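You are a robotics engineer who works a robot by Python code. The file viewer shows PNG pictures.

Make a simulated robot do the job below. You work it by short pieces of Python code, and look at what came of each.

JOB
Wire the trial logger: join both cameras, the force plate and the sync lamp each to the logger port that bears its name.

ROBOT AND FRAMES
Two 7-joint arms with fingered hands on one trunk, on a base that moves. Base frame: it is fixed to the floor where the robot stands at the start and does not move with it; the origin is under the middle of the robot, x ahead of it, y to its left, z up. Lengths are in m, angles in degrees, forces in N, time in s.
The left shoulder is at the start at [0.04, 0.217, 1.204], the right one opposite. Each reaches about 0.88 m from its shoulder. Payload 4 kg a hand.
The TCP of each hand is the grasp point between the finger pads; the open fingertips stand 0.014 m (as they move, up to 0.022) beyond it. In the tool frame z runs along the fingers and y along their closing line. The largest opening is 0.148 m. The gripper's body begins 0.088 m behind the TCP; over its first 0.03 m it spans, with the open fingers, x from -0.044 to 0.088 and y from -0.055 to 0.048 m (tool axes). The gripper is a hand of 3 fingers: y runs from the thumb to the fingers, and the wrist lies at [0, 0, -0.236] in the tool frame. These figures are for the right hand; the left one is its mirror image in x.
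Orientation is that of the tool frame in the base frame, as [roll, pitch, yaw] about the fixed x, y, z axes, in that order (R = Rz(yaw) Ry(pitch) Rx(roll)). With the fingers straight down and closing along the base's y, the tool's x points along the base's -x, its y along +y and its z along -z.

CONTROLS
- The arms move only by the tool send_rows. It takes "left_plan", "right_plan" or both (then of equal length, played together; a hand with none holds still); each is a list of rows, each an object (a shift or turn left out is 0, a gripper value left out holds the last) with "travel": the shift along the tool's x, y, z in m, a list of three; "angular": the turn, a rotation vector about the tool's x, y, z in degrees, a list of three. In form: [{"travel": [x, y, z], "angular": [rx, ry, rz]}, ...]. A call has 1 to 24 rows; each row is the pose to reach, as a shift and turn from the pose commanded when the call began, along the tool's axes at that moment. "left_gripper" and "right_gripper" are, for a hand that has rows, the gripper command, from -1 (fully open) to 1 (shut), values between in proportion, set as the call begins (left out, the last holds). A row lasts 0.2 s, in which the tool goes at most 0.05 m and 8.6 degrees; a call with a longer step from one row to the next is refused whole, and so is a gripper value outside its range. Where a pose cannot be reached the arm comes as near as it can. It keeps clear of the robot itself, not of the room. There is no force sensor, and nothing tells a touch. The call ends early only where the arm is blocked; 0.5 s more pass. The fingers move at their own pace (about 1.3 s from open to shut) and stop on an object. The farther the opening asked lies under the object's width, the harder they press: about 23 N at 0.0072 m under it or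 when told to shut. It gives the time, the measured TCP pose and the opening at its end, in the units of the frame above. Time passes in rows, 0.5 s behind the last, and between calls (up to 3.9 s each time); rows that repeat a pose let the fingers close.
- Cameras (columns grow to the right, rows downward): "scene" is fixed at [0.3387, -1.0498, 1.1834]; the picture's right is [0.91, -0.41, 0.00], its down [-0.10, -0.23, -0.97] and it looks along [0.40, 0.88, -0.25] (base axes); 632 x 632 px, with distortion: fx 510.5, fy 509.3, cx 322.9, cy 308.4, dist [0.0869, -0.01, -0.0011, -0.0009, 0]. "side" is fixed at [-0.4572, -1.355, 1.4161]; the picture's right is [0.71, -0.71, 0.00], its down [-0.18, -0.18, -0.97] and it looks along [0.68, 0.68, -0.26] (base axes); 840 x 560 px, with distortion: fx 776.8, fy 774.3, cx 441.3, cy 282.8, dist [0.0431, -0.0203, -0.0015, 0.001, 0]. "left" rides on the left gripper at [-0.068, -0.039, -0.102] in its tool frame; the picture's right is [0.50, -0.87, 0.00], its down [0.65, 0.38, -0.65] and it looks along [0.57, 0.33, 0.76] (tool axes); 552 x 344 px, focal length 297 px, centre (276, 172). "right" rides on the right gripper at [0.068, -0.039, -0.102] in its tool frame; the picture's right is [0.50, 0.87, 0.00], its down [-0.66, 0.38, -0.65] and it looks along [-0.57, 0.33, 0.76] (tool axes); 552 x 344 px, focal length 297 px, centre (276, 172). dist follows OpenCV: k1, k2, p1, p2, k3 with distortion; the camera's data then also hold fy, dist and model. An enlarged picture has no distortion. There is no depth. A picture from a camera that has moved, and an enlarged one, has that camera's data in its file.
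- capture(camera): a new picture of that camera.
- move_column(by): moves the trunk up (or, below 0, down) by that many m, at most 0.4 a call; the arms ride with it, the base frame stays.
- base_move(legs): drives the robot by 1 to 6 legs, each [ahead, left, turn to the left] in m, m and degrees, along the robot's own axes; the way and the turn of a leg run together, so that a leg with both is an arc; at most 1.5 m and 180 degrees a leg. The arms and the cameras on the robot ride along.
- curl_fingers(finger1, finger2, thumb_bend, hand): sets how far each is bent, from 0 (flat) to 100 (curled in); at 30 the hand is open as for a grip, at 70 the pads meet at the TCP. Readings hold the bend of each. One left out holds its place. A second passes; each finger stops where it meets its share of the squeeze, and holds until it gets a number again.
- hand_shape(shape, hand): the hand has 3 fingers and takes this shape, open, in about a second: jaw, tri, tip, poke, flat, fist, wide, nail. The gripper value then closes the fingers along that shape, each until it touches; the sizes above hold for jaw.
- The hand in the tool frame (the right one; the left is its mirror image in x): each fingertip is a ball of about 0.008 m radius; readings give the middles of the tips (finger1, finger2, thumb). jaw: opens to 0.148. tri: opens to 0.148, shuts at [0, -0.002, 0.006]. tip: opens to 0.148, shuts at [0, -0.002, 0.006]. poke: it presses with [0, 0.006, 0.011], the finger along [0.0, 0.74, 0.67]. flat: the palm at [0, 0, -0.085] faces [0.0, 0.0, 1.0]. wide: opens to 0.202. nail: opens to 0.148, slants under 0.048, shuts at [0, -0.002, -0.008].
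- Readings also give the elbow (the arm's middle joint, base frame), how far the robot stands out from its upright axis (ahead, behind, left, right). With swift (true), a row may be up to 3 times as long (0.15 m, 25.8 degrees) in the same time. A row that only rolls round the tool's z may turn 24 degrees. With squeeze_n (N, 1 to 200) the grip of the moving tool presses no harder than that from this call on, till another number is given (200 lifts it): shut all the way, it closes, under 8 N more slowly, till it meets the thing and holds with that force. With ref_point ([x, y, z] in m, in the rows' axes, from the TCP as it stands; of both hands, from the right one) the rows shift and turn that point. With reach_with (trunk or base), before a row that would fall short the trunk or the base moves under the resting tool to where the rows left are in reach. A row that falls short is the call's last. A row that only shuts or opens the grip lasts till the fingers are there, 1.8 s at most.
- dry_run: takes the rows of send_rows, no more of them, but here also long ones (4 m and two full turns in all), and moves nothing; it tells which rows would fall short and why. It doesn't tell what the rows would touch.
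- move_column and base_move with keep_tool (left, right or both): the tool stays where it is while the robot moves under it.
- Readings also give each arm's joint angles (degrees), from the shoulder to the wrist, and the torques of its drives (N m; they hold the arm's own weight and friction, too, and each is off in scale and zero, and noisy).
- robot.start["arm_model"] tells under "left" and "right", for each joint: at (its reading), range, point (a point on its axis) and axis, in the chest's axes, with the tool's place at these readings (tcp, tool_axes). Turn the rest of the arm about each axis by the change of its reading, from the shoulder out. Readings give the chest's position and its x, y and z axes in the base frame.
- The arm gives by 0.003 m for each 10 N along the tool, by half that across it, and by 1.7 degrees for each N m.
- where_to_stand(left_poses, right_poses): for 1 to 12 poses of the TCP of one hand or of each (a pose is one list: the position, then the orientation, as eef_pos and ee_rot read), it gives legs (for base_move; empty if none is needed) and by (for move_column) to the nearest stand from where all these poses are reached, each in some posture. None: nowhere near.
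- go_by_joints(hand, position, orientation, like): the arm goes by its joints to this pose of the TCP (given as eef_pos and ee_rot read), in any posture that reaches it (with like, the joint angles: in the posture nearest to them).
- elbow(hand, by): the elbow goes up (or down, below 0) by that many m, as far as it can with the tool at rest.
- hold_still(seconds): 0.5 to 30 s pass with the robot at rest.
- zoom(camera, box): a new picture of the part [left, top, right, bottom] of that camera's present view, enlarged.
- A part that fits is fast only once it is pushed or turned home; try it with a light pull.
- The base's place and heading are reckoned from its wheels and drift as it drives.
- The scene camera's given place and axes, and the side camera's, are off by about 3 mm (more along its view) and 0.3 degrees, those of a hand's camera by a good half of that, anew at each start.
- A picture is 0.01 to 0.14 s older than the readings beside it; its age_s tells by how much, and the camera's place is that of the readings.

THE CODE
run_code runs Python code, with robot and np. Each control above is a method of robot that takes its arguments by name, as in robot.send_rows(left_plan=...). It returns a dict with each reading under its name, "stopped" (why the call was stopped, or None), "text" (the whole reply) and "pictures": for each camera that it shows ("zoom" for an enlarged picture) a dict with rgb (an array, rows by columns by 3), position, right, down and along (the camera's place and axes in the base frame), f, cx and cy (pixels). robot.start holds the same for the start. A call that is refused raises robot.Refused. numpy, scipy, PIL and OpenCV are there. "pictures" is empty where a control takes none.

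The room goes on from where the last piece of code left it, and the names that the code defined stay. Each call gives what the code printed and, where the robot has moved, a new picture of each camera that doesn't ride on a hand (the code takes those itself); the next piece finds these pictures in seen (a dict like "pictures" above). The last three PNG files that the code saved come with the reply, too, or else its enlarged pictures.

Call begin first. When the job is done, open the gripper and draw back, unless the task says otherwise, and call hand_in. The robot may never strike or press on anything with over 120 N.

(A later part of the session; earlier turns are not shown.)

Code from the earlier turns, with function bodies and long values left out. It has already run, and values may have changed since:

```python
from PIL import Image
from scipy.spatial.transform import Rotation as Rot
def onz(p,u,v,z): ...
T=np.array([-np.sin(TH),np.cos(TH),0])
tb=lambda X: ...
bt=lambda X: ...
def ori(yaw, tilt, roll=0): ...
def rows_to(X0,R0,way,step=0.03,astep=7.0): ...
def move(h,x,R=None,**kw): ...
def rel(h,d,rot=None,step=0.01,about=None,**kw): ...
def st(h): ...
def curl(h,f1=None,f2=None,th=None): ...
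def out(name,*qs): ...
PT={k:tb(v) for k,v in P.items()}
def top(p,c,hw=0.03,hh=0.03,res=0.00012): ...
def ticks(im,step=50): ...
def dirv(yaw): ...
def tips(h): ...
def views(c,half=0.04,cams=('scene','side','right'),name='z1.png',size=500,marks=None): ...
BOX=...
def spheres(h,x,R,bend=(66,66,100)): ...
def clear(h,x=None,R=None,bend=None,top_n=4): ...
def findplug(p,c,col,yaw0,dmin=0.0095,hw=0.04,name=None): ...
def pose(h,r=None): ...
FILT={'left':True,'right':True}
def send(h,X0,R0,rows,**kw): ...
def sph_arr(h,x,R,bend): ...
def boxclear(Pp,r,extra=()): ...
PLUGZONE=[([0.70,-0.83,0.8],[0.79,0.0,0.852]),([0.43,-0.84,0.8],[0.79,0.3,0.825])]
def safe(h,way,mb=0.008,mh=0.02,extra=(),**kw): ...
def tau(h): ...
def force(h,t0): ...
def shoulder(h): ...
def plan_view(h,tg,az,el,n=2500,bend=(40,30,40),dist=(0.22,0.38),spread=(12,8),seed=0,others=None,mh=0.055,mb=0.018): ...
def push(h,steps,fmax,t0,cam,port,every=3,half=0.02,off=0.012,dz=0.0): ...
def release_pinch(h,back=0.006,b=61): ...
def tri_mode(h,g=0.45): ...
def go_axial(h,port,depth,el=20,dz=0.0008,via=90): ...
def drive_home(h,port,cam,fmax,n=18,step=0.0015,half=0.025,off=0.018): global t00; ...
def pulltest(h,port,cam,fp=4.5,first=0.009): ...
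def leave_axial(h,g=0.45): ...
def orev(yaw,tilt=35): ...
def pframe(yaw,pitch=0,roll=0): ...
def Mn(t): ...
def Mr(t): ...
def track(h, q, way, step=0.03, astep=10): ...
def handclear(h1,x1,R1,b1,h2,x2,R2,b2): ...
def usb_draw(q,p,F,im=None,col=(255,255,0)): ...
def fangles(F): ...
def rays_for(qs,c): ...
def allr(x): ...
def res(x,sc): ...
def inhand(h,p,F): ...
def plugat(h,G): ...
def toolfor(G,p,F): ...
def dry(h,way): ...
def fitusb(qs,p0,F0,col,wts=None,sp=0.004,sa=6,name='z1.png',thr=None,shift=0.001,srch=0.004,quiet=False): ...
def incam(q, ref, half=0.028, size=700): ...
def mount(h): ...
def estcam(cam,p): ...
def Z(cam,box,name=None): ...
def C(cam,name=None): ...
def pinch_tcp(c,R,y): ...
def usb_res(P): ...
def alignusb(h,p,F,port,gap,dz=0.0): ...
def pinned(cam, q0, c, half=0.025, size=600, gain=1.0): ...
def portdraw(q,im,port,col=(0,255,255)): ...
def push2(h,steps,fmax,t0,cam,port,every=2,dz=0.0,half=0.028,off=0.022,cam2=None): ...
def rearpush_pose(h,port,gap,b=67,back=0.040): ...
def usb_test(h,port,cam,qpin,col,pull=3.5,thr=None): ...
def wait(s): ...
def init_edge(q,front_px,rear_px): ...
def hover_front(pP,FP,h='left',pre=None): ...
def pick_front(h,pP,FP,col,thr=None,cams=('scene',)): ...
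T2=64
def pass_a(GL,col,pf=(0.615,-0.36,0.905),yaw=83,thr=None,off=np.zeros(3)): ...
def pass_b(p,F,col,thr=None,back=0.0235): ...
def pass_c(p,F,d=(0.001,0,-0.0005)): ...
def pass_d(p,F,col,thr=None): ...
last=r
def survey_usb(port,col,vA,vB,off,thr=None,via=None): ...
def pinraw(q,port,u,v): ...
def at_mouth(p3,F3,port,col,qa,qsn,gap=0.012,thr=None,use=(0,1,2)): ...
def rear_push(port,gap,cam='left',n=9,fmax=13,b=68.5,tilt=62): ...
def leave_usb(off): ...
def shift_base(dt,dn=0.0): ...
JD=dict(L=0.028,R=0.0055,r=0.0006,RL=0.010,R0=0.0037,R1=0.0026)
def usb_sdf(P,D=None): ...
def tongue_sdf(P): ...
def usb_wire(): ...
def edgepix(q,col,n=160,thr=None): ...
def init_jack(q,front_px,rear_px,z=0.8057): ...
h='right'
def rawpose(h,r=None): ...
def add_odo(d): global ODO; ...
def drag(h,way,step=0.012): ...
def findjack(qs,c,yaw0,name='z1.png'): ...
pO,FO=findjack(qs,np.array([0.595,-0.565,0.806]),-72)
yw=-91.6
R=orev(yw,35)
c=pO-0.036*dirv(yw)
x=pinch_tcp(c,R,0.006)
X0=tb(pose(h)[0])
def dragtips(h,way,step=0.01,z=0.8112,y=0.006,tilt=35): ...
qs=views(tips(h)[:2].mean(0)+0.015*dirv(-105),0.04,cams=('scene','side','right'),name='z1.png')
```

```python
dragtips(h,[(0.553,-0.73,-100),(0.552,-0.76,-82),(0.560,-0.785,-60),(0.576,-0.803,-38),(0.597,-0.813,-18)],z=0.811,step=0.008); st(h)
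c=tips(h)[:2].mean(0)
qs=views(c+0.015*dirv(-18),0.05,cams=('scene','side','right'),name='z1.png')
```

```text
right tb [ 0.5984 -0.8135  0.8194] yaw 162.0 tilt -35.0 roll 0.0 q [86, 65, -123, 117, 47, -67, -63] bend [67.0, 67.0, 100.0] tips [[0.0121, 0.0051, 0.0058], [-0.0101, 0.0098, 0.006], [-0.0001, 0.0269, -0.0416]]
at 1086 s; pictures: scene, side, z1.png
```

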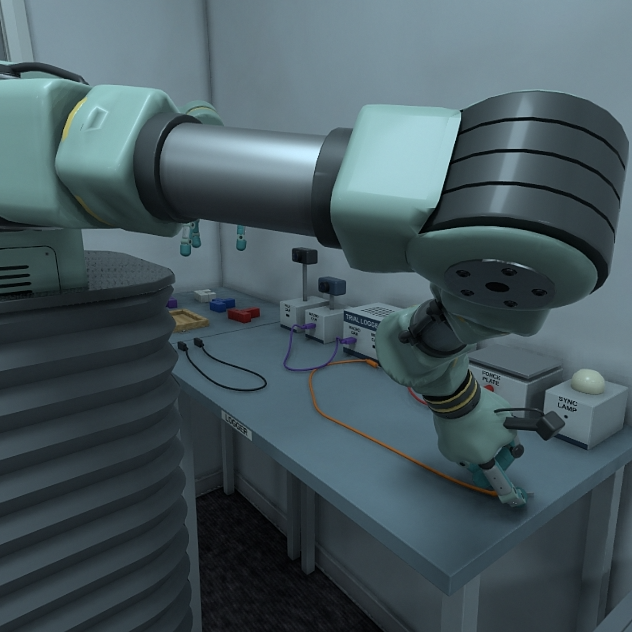

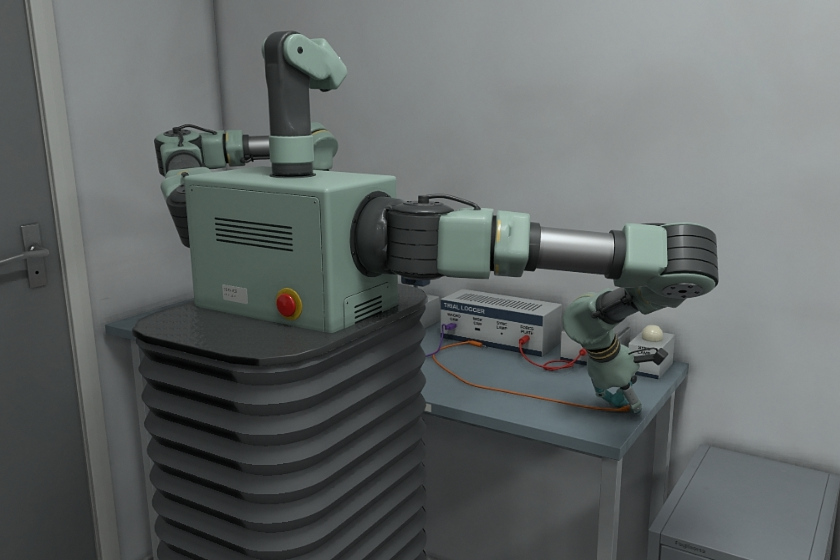

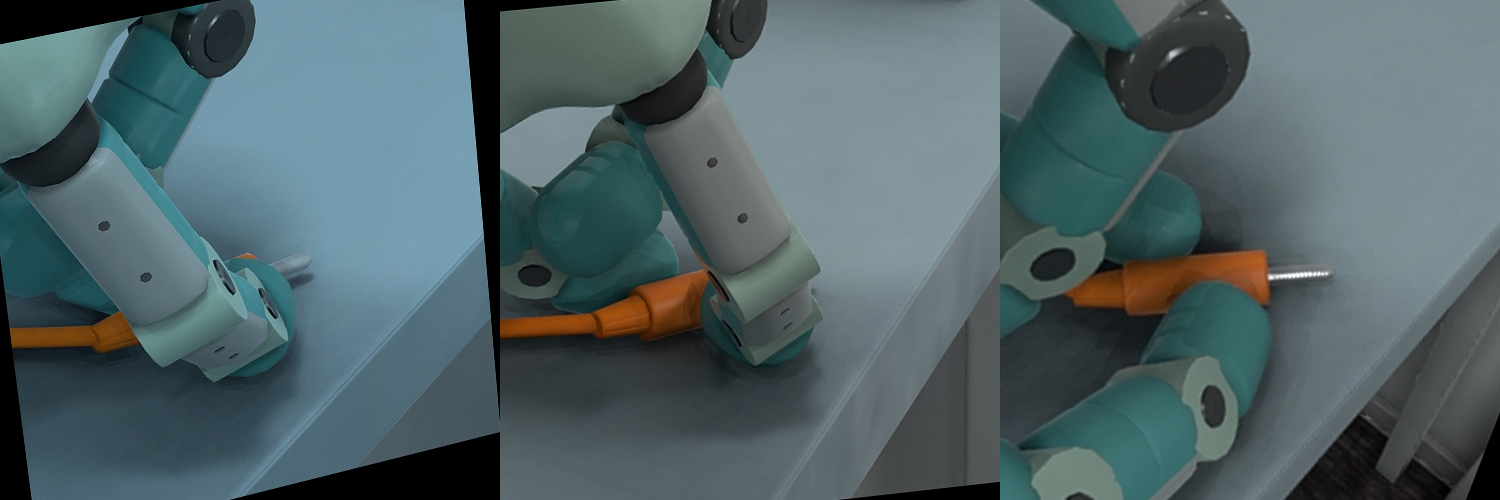

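```python
rel(h,[0,0,0.002]); curl(h,63,63); wait(0.6); rel(h,[0,0,0.012],step=0.006); FILT[h]=True
qs=views(c-0.005*dirv(-40),0.04,cams=('scene','side','right'),name='z2.png')
```

```text
at 1091 s; pictures: scene, side, z2.png
```

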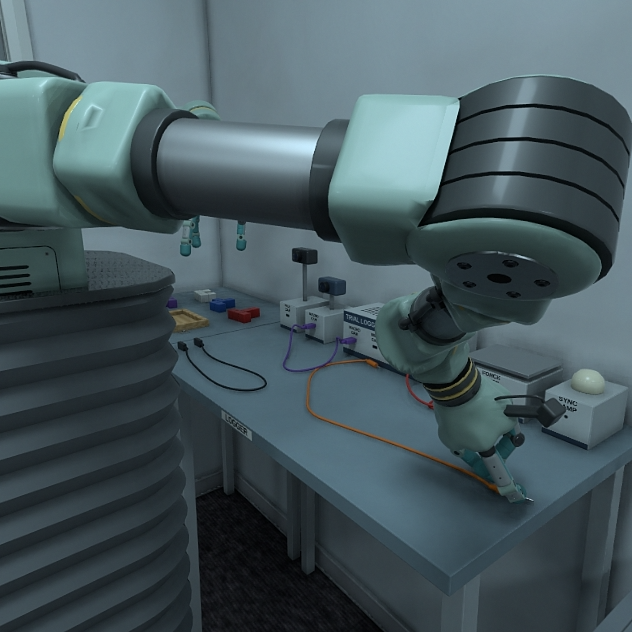

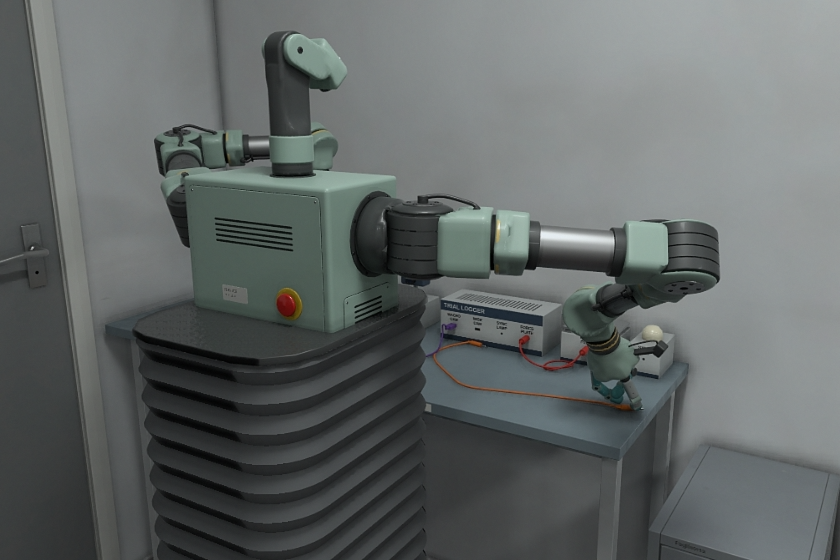

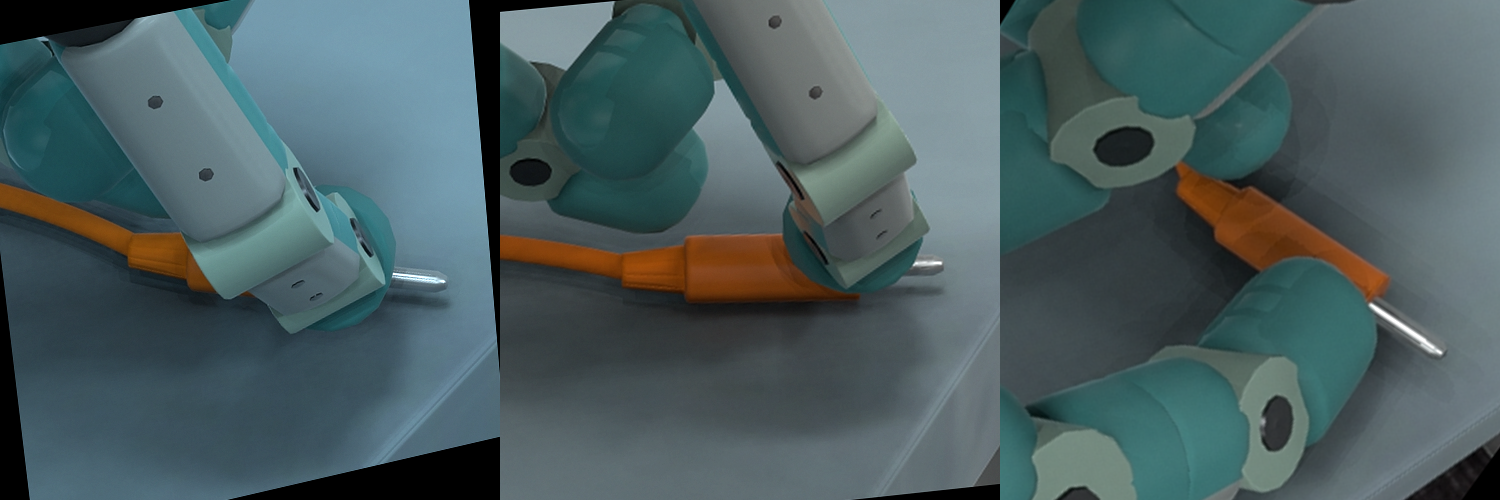

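```python
p0,F0=init_jack(qs[1],(358,268),(124,271)); pO,FO=fitusb(qs,p0,F0,'orange',shift=0.0007)
yw=fangles(FO)[0]; R=orev(yw,35); c=pO-0.0245*dirv(yw); c[2]=0.8112; x=pinch_tcp(c,R,0.006)
rel(h,[0,0,0.01]); curl(h,64.5,64.5)
move(h,x+[0,0,0.02],R,step=0.01,astep=5); move(h,x+[0,0,0.002],R,step=0.005); FILT[h]=False
curl(h,66,66); rel(h,[0,0,-0.002]); curl(h,68,68); wait(0.6); st(h); print(tips(h)[:2])
qs=views(c+0.008*dirv(yw),0.04,cams=('scene','side','right'),name='z2.png')
```

```text
face [ 0.6019 -0.8261  0.8059] ypr [-70.3, -0.3, 0.0] inl [89, 155, 230] shifts [ 0.8 -0.6  1.2 -0.8 -2.   0.1]
right tb [ 0.5942 -0.8043  0.8197] yaw 109.7 tilt -35.1 roll -0.0 q [86, 46, -121, 105, 84, -103, -5] bend [68.0, 67.0, 100.0] tips [[0.0111, 0.0069, 0.0054], [-0.0108, 0.0078, 0.005], [0.0, 0.0285, -0.0385]]
[[ 0.5829 -0.8056  0.8114]
 [ 0.6032 -0.7973  0.8112]]
at 1101 s; pictures: scene, side, z1.png, z2.png
```

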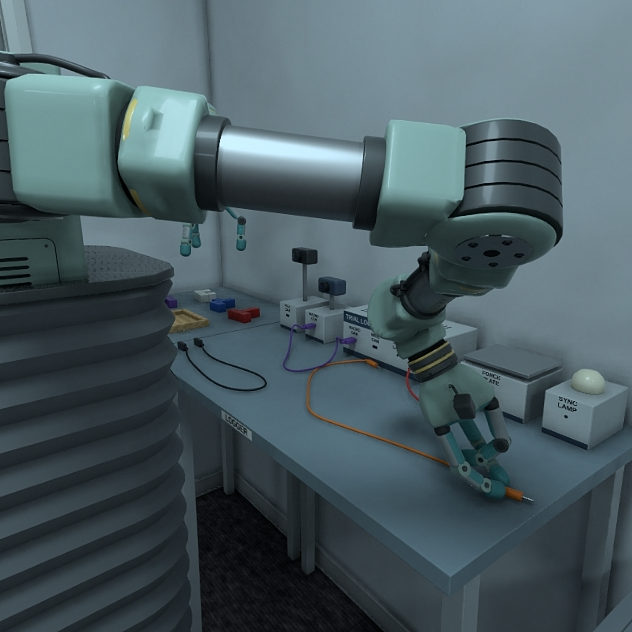

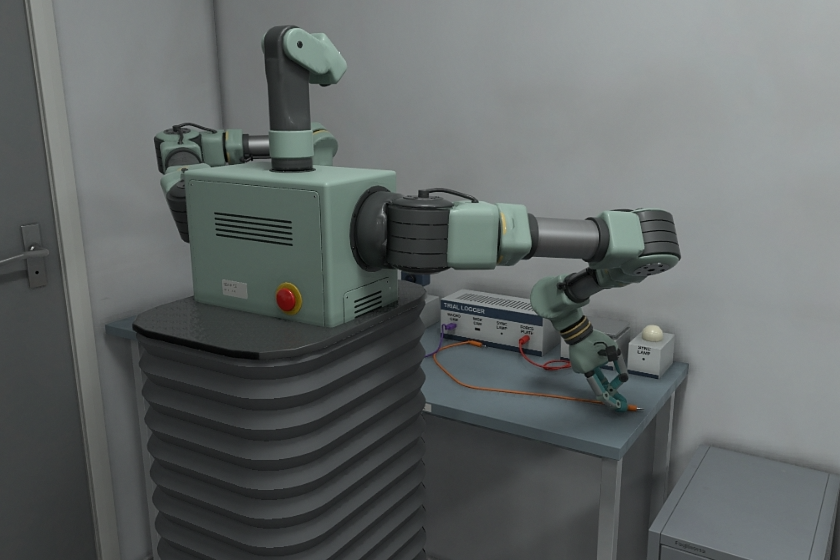

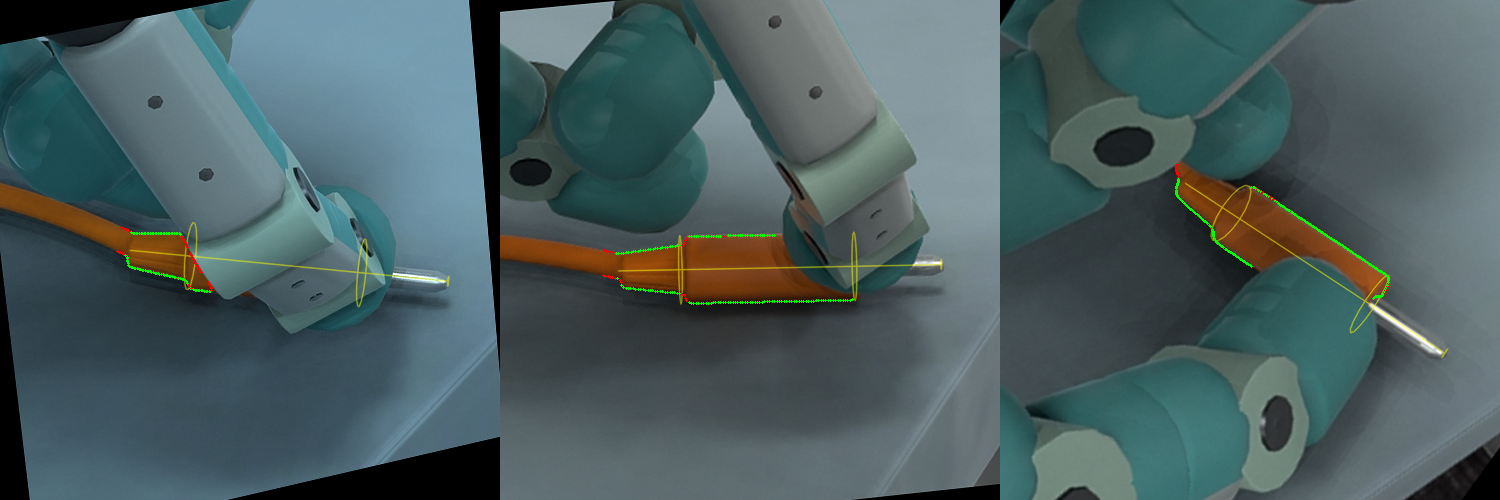

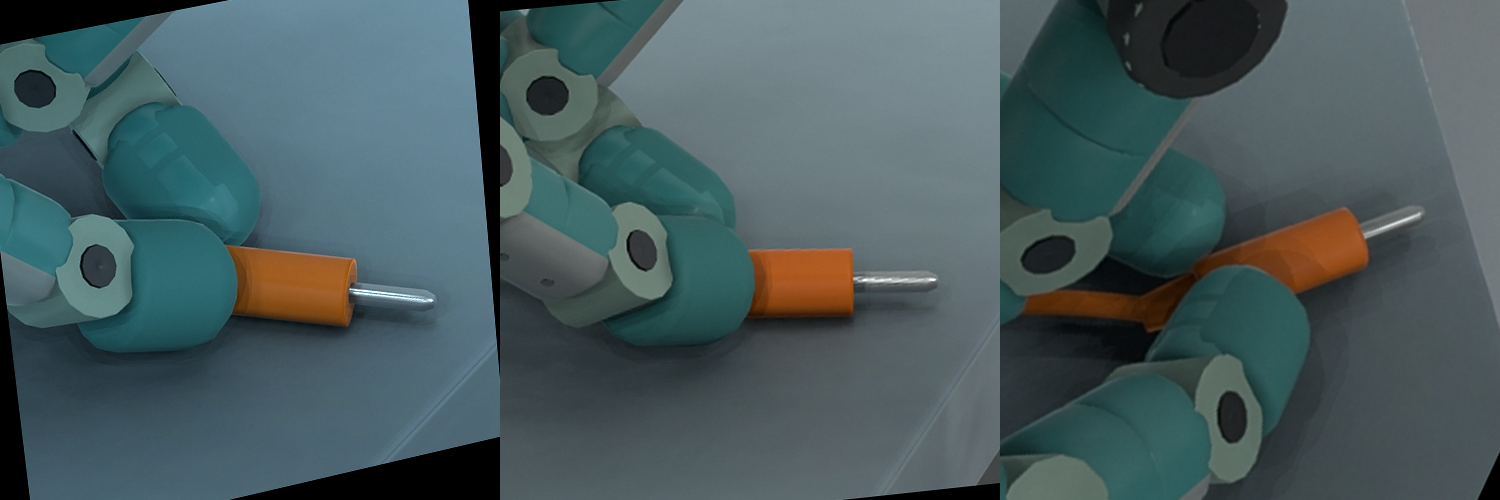

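```python
import inspect
qs=views([0.597,-0.815,0.806],0.05)
```

```text
at 1101 s; pictures: z1.png
```

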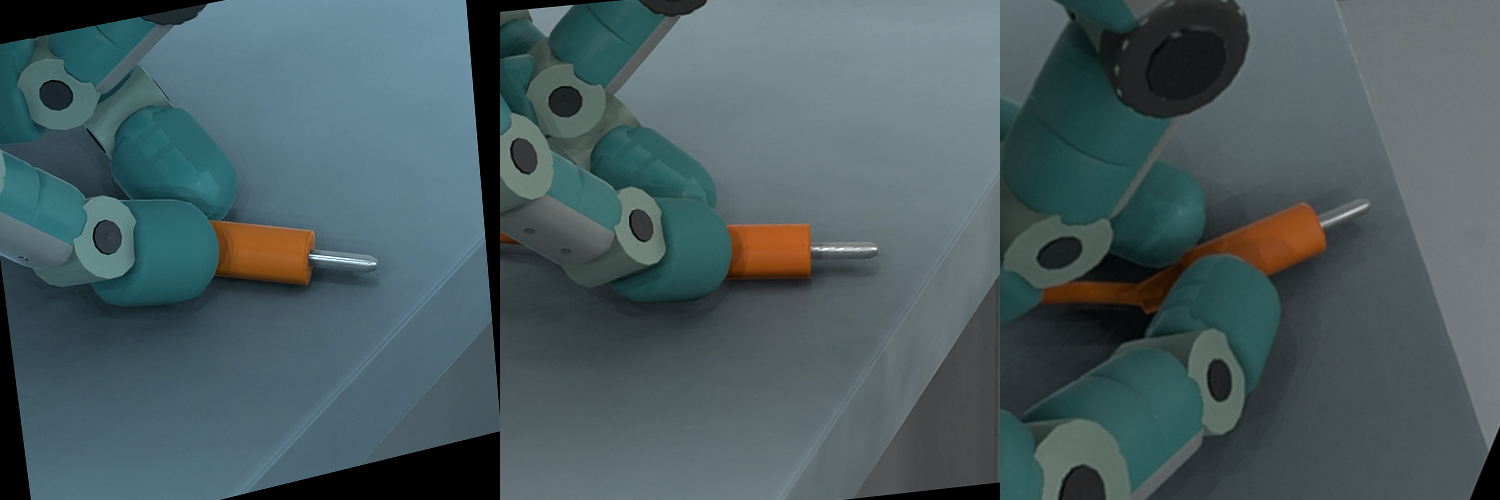

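```python
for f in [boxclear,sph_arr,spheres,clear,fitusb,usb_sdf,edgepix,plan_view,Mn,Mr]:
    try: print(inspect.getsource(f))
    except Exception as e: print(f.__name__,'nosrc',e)
print(T2)
a=C('scene'); b=C('side')
Image.fromarray(np.clip(a['rgb']*1.3,0,255).astype(np.uint8)).resize((1264,1264),Image.LANCZOS).save('z1.png')
```

```text
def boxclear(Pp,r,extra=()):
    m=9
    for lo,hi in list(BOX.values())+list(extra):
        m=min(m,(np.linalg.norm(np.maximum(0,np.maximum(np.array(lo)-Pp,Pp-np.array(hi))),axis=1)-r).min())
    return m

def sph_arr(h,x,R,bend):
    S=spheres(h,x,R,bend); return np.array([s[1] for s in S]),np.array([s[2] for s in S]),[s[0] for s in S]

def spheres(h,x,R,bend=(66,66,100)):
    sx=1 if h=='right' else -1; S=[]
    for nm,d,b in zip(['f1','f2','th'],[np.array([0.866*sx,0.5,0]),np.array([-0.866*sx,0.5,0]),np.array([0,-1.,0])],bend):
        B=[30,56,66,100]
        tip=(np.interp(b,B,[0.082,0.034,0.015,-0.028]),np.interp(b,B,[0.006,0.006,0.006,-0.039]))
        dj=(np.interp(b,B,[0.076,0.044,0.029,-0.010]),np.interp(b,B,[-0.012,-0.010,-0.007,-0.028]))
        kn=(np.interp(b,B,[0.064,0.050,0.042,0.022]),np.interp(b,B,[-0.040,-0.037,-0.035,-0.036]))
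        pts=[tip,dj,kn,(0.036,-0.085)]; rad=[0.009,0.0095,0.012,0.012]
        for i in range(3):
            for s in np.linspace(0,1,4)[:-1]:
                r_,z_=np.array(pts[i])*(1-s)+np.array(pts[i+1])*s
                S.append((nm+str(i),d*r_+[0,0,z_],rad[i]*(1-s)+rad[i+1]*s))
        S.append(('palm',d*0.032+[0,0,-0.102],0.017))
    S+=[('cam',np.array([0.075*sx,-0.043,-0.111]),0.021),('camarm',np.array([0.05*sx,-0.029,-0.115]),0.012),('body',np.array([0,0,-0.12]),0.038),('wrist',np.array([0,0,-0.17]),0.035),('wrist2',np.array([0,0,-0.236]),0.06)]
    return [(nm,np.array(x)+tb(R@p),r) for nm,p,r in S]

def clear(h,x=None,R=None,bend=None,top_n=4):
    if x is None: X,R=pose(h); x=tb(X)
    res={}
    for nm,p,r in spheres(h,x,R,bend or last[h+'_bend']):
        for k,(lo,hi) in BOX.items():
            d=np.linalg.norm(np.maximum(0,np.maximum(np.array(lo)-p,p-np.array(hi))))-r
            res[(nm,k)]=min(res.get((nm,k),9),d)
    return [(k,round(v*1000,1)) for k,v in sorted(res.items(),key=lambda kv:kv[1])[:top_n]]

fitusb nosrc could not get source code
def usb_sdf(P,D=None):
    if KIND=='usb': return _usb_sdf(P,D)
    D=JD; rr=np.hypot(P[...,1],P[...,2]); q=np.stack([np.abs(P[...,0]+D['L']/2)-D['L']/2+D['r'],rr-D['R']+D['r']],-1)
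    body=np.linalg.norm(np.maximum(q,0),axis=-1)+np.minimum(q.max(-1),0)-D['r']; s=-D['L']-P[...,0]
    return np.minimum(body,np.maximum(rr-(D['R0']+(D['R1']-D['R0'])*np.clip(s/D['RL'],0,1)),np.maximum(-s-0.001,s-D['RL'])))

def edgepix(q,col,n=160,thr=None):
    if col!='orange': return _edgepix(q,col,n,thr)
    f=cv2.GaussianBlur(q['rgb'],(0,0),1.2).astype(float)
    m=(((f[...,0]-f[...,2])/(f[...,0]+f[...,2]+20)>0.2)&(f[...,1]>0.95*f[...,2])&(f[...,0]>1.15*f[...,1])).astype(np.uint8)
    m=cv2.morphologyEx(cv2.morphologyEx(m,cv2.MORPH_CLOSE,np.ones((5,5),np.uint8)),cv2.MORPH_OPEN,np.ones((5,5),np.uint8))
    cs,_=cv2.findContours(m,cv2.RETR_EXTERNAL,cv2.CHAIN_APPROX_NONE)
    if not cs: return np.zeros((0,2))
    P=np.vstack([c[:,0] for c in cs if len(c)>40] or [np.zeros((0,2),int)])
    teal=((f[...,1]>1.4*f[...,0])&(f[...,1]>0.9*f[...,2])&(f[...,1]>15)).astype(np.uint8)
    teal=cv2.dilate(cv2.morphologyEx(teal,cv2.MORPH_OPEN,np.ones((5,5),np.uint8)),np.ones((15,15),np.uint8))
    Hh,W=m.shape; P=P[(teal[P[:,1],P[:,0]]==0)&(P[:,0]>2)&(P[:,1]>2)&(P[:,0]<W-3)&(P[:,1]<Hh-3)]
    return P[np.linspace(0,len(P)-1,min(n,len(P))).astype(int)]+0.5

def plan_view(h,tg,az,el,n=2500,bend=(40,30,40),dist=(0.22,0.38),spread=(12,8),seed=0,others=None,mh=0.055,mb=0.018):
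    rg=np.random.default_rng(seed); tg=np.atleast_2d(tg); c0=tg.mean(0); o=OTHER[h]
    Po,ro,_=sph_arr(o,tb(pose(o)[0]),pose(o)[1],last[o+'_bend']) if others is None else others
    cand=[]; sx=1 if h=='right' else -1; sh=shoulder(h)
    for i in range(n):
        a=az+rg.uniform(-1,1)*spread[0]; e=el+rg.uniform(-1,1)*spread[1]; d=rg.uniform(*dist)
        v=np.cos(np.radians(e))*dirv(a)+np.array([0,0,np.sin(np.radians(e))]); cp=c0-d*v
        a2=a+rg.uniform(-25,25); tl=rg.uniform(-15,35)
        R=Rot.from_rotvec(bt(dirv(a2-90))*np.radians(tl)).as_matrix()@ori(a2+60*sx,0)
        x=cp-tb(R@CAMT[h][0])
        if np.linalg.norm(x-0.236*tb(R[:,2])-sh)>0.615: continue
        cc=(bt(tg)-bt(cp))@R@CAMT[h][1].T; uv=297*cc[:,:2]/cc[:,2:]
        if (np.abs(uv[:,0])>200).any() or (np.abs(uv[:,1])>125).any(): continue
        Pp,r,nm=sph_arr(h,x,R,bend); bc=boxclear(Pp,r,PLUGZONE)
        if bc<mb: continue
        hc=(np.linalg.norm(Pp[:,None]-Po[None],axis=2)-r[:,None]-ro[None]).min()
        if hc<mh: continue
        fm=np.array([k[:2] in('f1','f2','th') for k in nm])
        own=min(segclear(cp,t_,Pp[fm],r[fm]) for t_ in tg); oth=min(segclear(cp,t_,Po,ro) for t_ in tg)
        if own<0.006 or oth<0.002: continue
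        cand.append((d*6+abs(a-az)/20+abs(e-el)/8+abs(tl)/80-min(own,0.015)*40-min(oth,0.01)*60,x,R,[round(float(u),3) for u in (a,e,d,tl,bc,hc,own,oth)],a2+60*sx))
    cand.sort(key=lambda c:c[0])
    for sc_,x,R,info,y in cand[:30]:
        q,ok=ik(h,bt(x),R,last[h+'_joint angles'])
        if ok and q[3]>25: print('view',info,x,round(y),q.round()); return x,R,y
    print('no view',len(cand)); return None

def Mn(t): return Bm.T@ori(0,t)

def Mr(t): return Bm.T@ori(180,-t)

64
at 1101 s; pictures: z1.png
```

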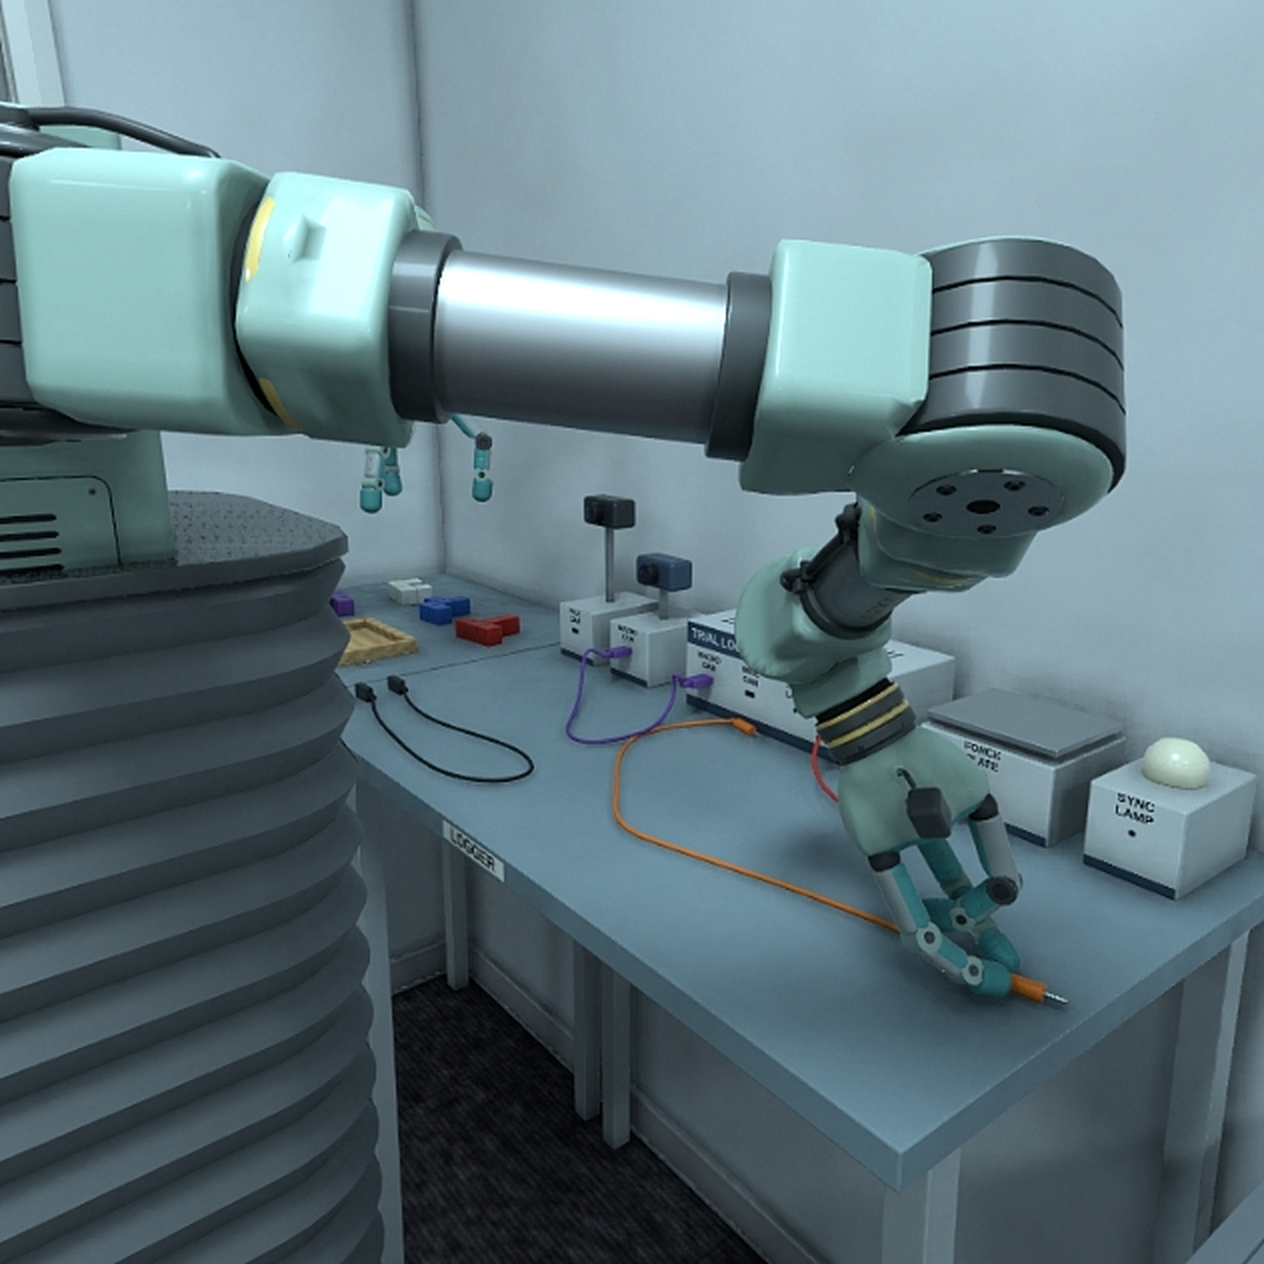

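```python
print(BOX); print(PLUGZONE); print(JD)
for port in ('sync_dev','L_sync'):
  for yaw in (90,-90):
    for tl in (0,15,30):
        R=Rot.from_rotvec(-T*np.radians(tl)).as_matrix()@ori(yaw,0)
        for d in (0.034,0.026):
            print(port,yaw,tl,d,clear('right',PT[port]-[d,0,0.002],R,(66,66,66),2))
st('right')
```

```text
{'logger': ([0.7806, -0.557, 0.8], [0.895, -0.283, 0.902]), 'macro': ([0.7806, -0.222, 0.8], [0.88, -0.139, 0.872]), 'macrocam': ([0.795, -0.215, 0.87], [0.86, -0.146, 0.95]), 'wide': ([0.7806, -0.113, 0.8], [0.88, -0.03, 0.872]), 'widecam': ([0.795, -0.106, 0.87], [0.86, -0.037, 1.0]), 'force': ([0.7806, -0.722, 0.8], [0.89, -0.598, 0.888]), 'sync': ([0.7806, -0.823, 0.8], [0.88, -0.747, 0.9]), 'wall': ([0.91, -2, 0], [1.2, 2, 2]), 'table': ([0.435, -0.84, 0.76], [0.91, 0.6, 0.8002])}
[([0.7, -0.83, 0.8], [0.79, 0.0, 0.852]), ([0.43, -0.84, 0.8], [0.79, 0.3, 0.825]), ([0.43, 0.0, 0.8], [0.91, 0.7, 0.84])]
{'L': 0.028, 'R': 0.0055, 'r': 0.0006, 'RL': 0.01, 'R0': 0.0037, 'R1': 0.0026}
sync_dev 90 0 0.034 [(('f22', 'sync'), np.float64(-12.0)), (('f21', 'sync'), np.float64(-9.7))]
sync_dev 90 0 0.026 [(('f22', 'sync'), np.float64(-12.0)), (('f21', 'sync'), np.float64(-11.2))]
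sync_dev 90 15 0.034 [(('f22', 'sync'), np.float64(-4.0)), (('f21', 'sync'), np.float64(-2.0))]
sync_dev 90 15 0.026 [(('f22', 'sync'), np.float64(-12.0)), (('f21', 'sync'), np.float64(-10.0))]
sync_dev 90 30 0.034 [(('f21', 'sync'), np.float64(6.3)), (('f20', 'sync'), np.float64(7.8))]
sync_dev 90 30 0.026 [(('f21', 'sync'), np.float64(-1.7)), (('f20', 'sync'), np.float64(-0.2))]
sync_dev -90 0 0.034 [(('f12', 'sync'), np.float64(-12.0)), (('f11', 'sync'), np.float64(-9.7))]
sync_dev -90 0 0.026 [(('f12', 'sync'), np.float64(-12.0)), (('f11', 'sync'), np.float64(-11.2))]
sync_dev -90 15 0.034 [(('f12', 'sync'), np.float64(-4.0)), (('f11', 'sync'), np.float64(-2.0))]
sync_dev -90 15 0.026 [(('f12', 'sync'), np.float64(-12.0)), (('f11', 'sync'), np.float64(-10.0))]
sync_dev -90 30 0.034 [(('f11', 'sync'), np.float64(6.3)), (('f10', 'sync'), np.float64(7.8))]
sync_dev -90 30 0.026 [(('f11', 'sync'), np.float64(-1.7)), (('f10', 'sync'), np.float64(-0.2))]
L_sync 90 0 0.034 [(('f22', 'logger'), np.float64(-12.0)), (('f21', 'logger'), np.float64(-9.8))]
L_sync 90 0 0.026 [(('f22', 'logger'), np.float64(-12.0)), (('f21', 'logger'), np.float64(-11.2))]
L_sync 90 15 0.034 [(('f22', 'logger'), np.float64(-4.1)), (('f21', 'logger'), np.float64(-2.1))]
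L_sync 90 15 0.026 [(('f22', 'logger'), np.float64(-12.0)), (('f21', 'logger'), np.float64(-10.1))]
L_sync 90 30 0.034 [(('f21', 'logger'), np.float64(6.2)), (('f20', 'logger'), np.float64(7.7))]
L_sync 90 30 0.026 [(('f21', 'logger'), np.float64(-1.8)), (('f20', 'logger'), np.float64(-0.3))]
L_sync -90 0 0.034 [(('f12', 'logger'), np.float64(-12.0)), (('f11', 'logger'), np.float64(-9.8))]
L_sync -90 0 0.026 [(('f12', 'logger'), np.float64(-12.0)), (('f11', 'logger'), np.float64(-11.2))]
L_sync -90 15 0.034 [(('f12', 'logger'), np.float64(-4.1)), (('f11', 'logger'), np.float64(-2.1))]
L_sync -90 15 0.026 [(('f12', 'logger'), np.float64(-12.0)), (('f11', 'logger'), np.float64(-10.1))]
L_sync -90 30 0.034 [(('f11', 'logger'), np.float64(6.2)), (('f10', 'logger'), np.float64(7.7))]
L_sync -90 30 0.026 [(('f11', 'logger'), np.float64(-1.8)), (('f10', 'logger'), np.float64(-0.3))]
right tb [ 0.5942 -0.8043  0.8197] yaw 109.7 tilt -35.1 roll -0.0 q [86, 46, -121, 105, 84, -103, -5] bend [68.0, 67.0, 100.0] tips [[0.0111, 0.0069, 0.0054], [-0.0108, 0.0078, 0.005], [0.0, 0.0285, -0.0385]]
at 1101 s; pictures: none, as the robot has not moved
```

```python
h='right'
print(tips(h), tips(h)[:2].mean(0))
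c0=tips(h)[:2].mean(0)
print(track(h,np.array(last['right_joint angles'],float),[(pinch_tcp([0.60,-0.83,0.8112],orev(-30),0.007),orev(-30)),(pinch_tcp([0.61,-0.8465,0.8112],orev(10),0.007),orev(10))]))
dragtips(h,[(c0[0]+0.004,c0[1]-0.012,-50),(c0[0]+0.010,c0[1]-0.022,-30)],step=0.004,y=0.0073)
print(tips(h)); st(h)
qs=views([0.612,-0.83,0.806],0.05)
```

```text
[[ 0.5829 -0.8056  0.8114]
 [ 0.6032 -0.7973  0.8112]
 [ 0.5789 -0.7615  0.8349]] [ 0.5931 -0.8015  0.8113]
(array([  94.6491,   70.3288, -134.6965,  102.6803,   48.9586,  -26.3396,
       -115.336 ]), np.float64(12.303474387938394), np.float64(1.1654871267312463), np.float64(15.891824035414743))
[[ 0.5983 -0.8321  0.8113]
 [ 0.6099 -0.8153  0.8133]
 [ 0.5663 -0.8022  0.8379]]
right tb [ 0.6053 -0.8248  0.8203] yaw 150.0 tilt -35.0 roll 0.0 q [85, 62, -121, 114, 53, -76, -50] bend [68.0, 68.0, 100.0] tips [[0.0099, 0.0071, 0.006], [-0.0105, 0.0046, 0.0053], [-0.0001, 0.0268, -0.0402]]
at 1104 s; pictures: scene, side, z1.png
```

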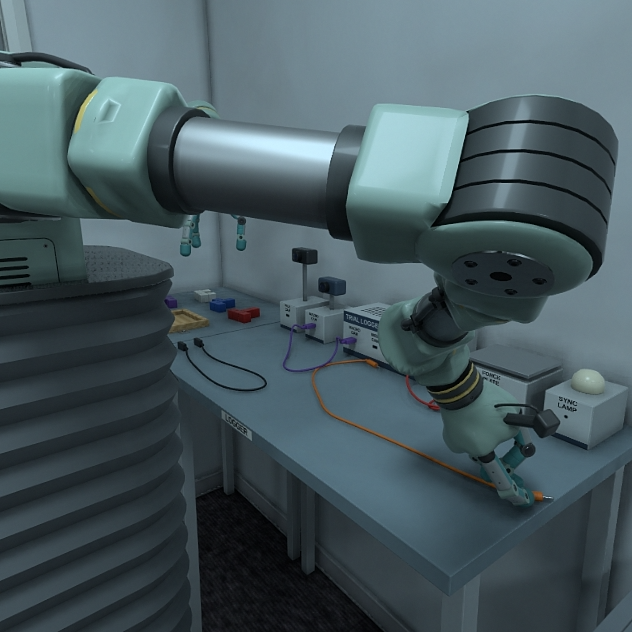

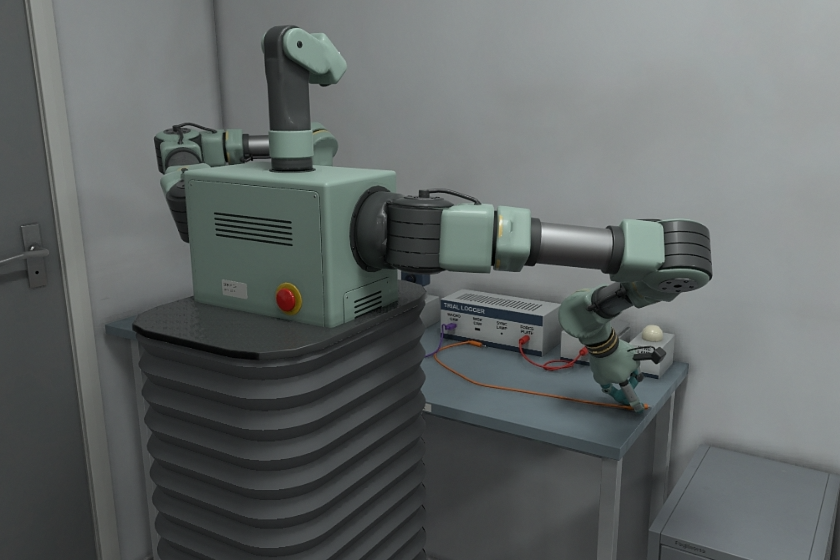

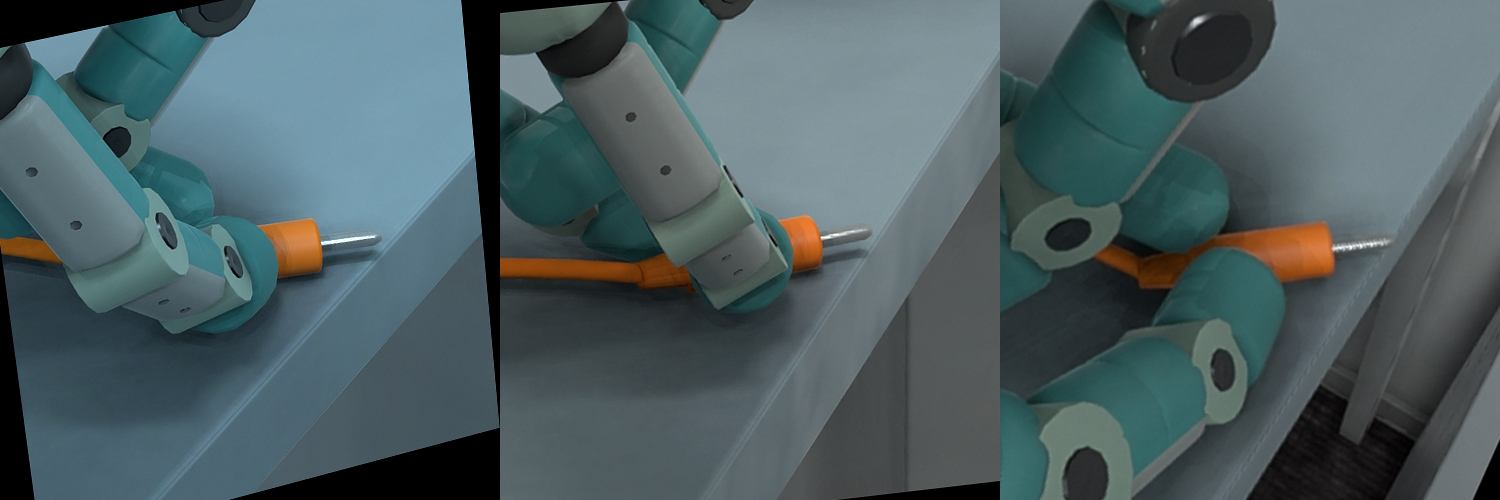

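```python
p0,F0=init_jack(qs[0],(320,246),(272,250)); print(p0,fangles(F0))
pJ,FJ=fitusb(qs,p0,F0,'orange',shift=0.0007,name='z1.png')
print('tips in plug frame',((bt(tips('right')[:2])-bt(pJ))@FJ*1000).round(1).tolist())
for q,px in ((qs[0],(400,225)),(qs[0],(200,415)),(qs[1],(400,190)),(qs[1],(250,388)),(qs[2],(460,115)),(qs[2],(290,410))): print(tb(onz(q,*px,0.8002)))
```

```text
[ 0.6202 -0.8416  0.8057] (np.float64(-54.0), np.float64(-0.0), np.float64(0.0))
face [ 0.6202 -0.8416  0.8059] ypr [-50.2, 1.4, -0.0] inl [120, 95, 161] shifts [ 0.8 -0.   0.9 -0.1 -1.6 -0.3]
tips in plug frame [[-21.2, -10.8, 6.0], [-26.6, 8.9, 8.1]]
[ 0.643  -0.8487  0.8002]
[ 0.5633 -0.8443  0.8002]
[ 0.6636 -0.848   0.8002]
[ 0.5592 -0.8443  0.8002]
[ 0.674  -0.8492  0.8002]
[ 0.5899 -0.8531  0.8002]
at 1104 s; pictures: z1.png
```

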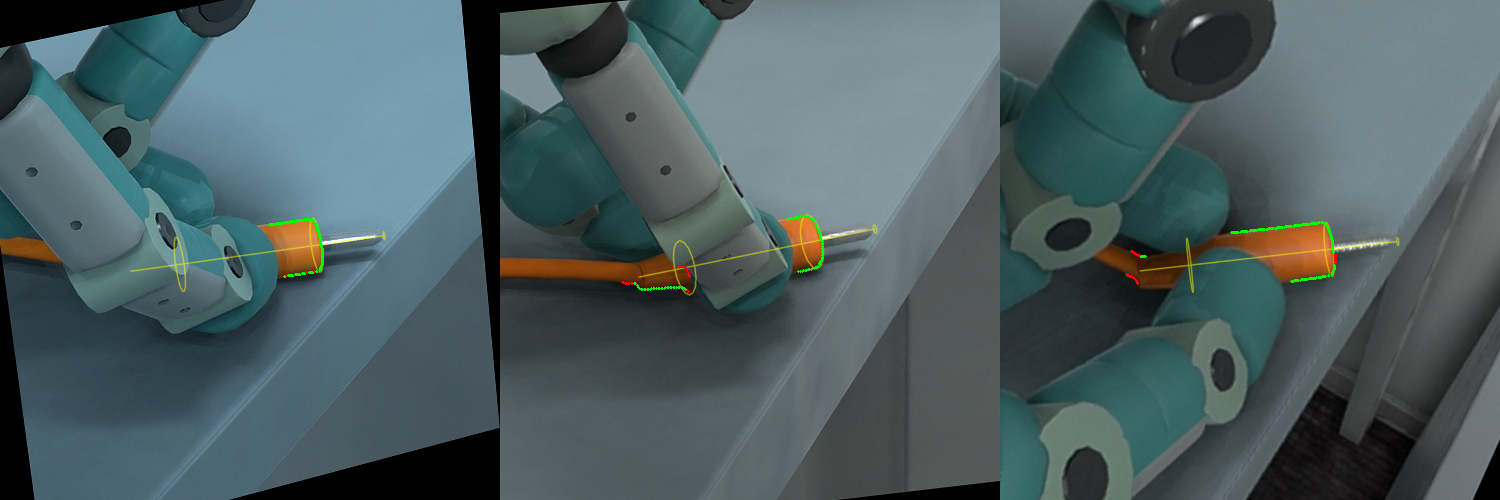

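```python
curl(h,66.5,66.5); print(tips(h)[:2])
t_=tau(h)
c0=tips(h)[:2].mean(0)
dragtips(h,[(c0[0]+0.002,c0[1]-0.002,-28),(c0[0]+0.005,c0[1]-0.007,-10),(c0[0]+0.008,c0[1]-0.013,8)],step=0.004,y=0.0075,z=0.8110)
print(tips(h),force(h,t_)); st(h)
qs=views([0.62,-0.838,0.806],0.05,name='z2.png')
pJ,FJ=fitusb(qs,tips(h)[:2].mean(0)*[1,1,0]+[0,0,0.8057]+0.023*dirv(-15),pframe(-15),'orange',shift=0.0007,name='z1.png',sa=15)
print('tips in plug frame',((bt(tips('right')[:2])-bt(pJ))@FJ*1000).round(1).tolist())
```

```text
[[ 0.5964 -0.8344  0.8106]
 [ 0.6096 -0.8112  0.8109]]
[[ 0.6126 -0.8485  0.8105]
 [ 0.6083 -0.8233  0.812 ]
 [ 0.5699 -0.8418  0.835 ]] [-3.  -2.   4.8]
right tb [ 0.6137 -0.8354  0.8202] yaw -172.0 tilt -35.0 roll 0.0 q [87, 72, -124, 106, 48, -34, -111] bend [66.0, 67.0, 100.0] tips [[0.0128, 0.0079, 0.0063], [-0.0127, 0.0077, 0.0047], [0.0002, 0.0277, -0.0375]]
face [ 0.6337 -0.8441  0.8051] ypr [-16.5, -2.2, -0.0] inl [24, 52, 67] shifts [-0.4  0.2  2.1 -0.1 -0.8 -1.4]
tips in plug frame [[-19.2, -10.3, 4.7], [-30.5, 12.6, 5.7]]
at 1110 s; pictures: scene, side, z2.png, z1.png
```

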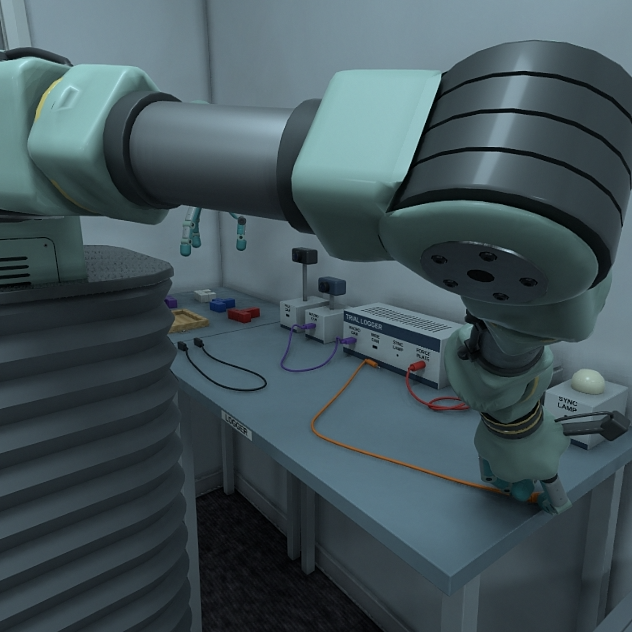

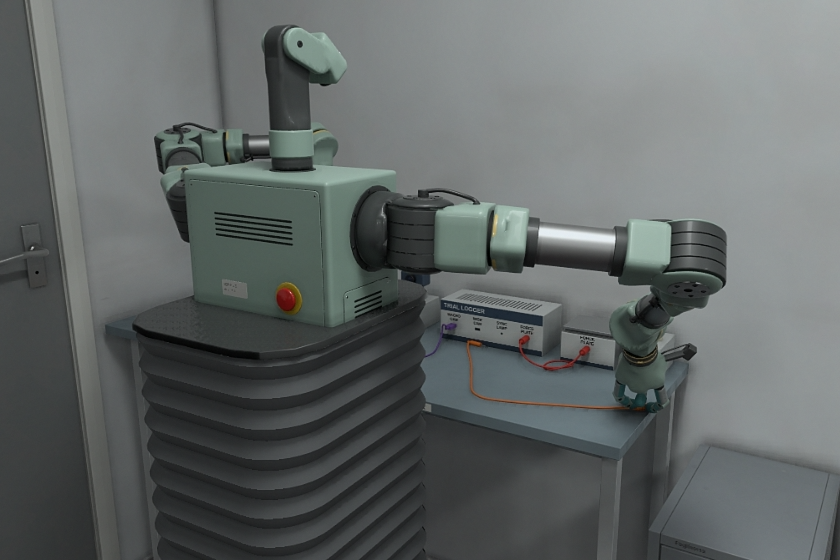

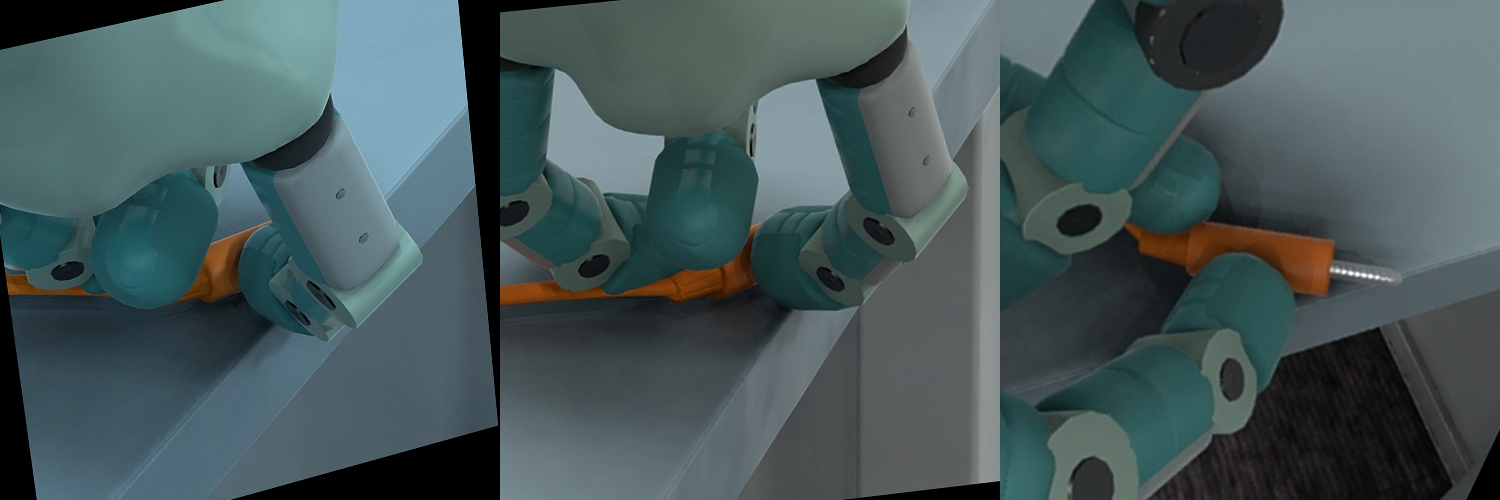

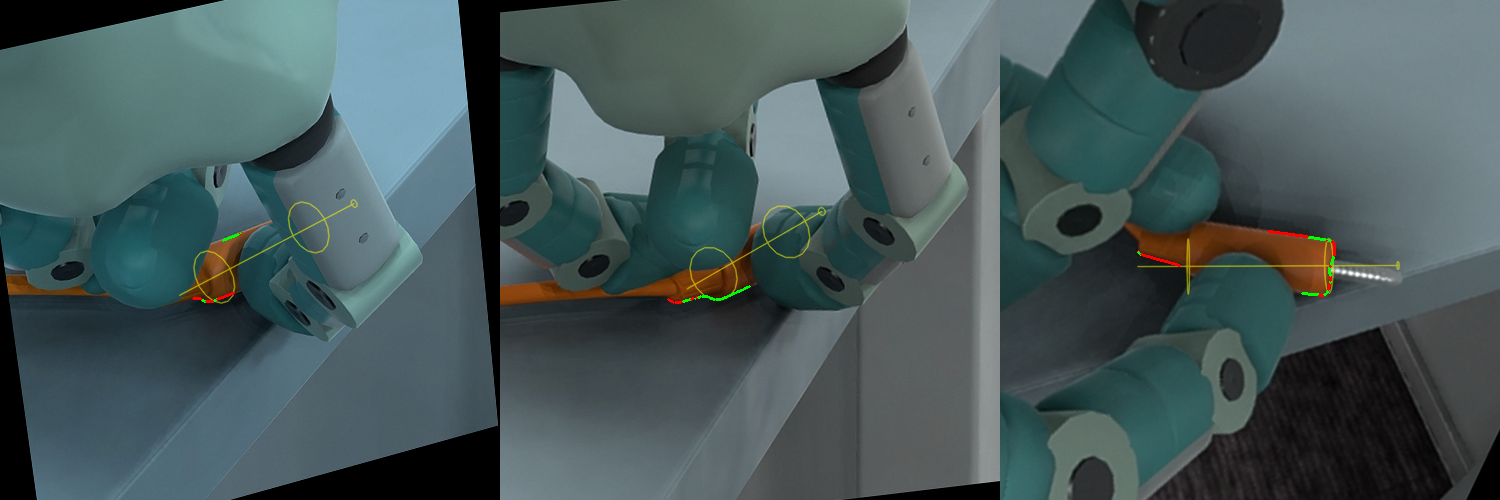

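```python
p0,F0=init_jack(qs[2],(332,268),(190,247)); print(p0,fangles(F0))
pJ,FJ=fitusb(qs,p0,F0,'orange',shift=0.0007,name='z1.png',sa=4)
print('tips in plug frame',((bt(tips('right')[:2])-bt(pJ))@FJ*1000).round(1).tolist())
ims=[]
for q in qs:
    ims.append(ticks(np.clip(top(q['raw'],[0.62,-0.84,0.8002],0.025,0.06,0.0002).astype(float)*1.5,0,255).astype(np.uint8)) if not isinstance(top(q['raw'],[0.62,-0.84,0.8002],0.025,0.06,0.0002),dict) else ticks(np.clip(top(q['raw'],[0.62,-0.84,0.8002],0.025,0.06,0.0002)['rgb'].astype(float)*1.5,0,255).astype(np.uint8)))
out('z2.png',*ims)
```

```text
[ 0.6342 -0.8468  0.8057] (np.float64(-27.8), np.float64(-0.0), np.float64(0.0))
face [ 0.6334 -0.8465  0.806 ] ypr [-27.7, 0.7, 0.0] inl [48, 67, 219] shifts [ 0.4 -0.7  1.1 -0.8 -0.6 -0.2]
tips in plug frame [[-17.4, -11.5, 4.8], [-32.8, 8.8, 6.4]]
at 1110 s; pictures: z1.png, z2.png
```

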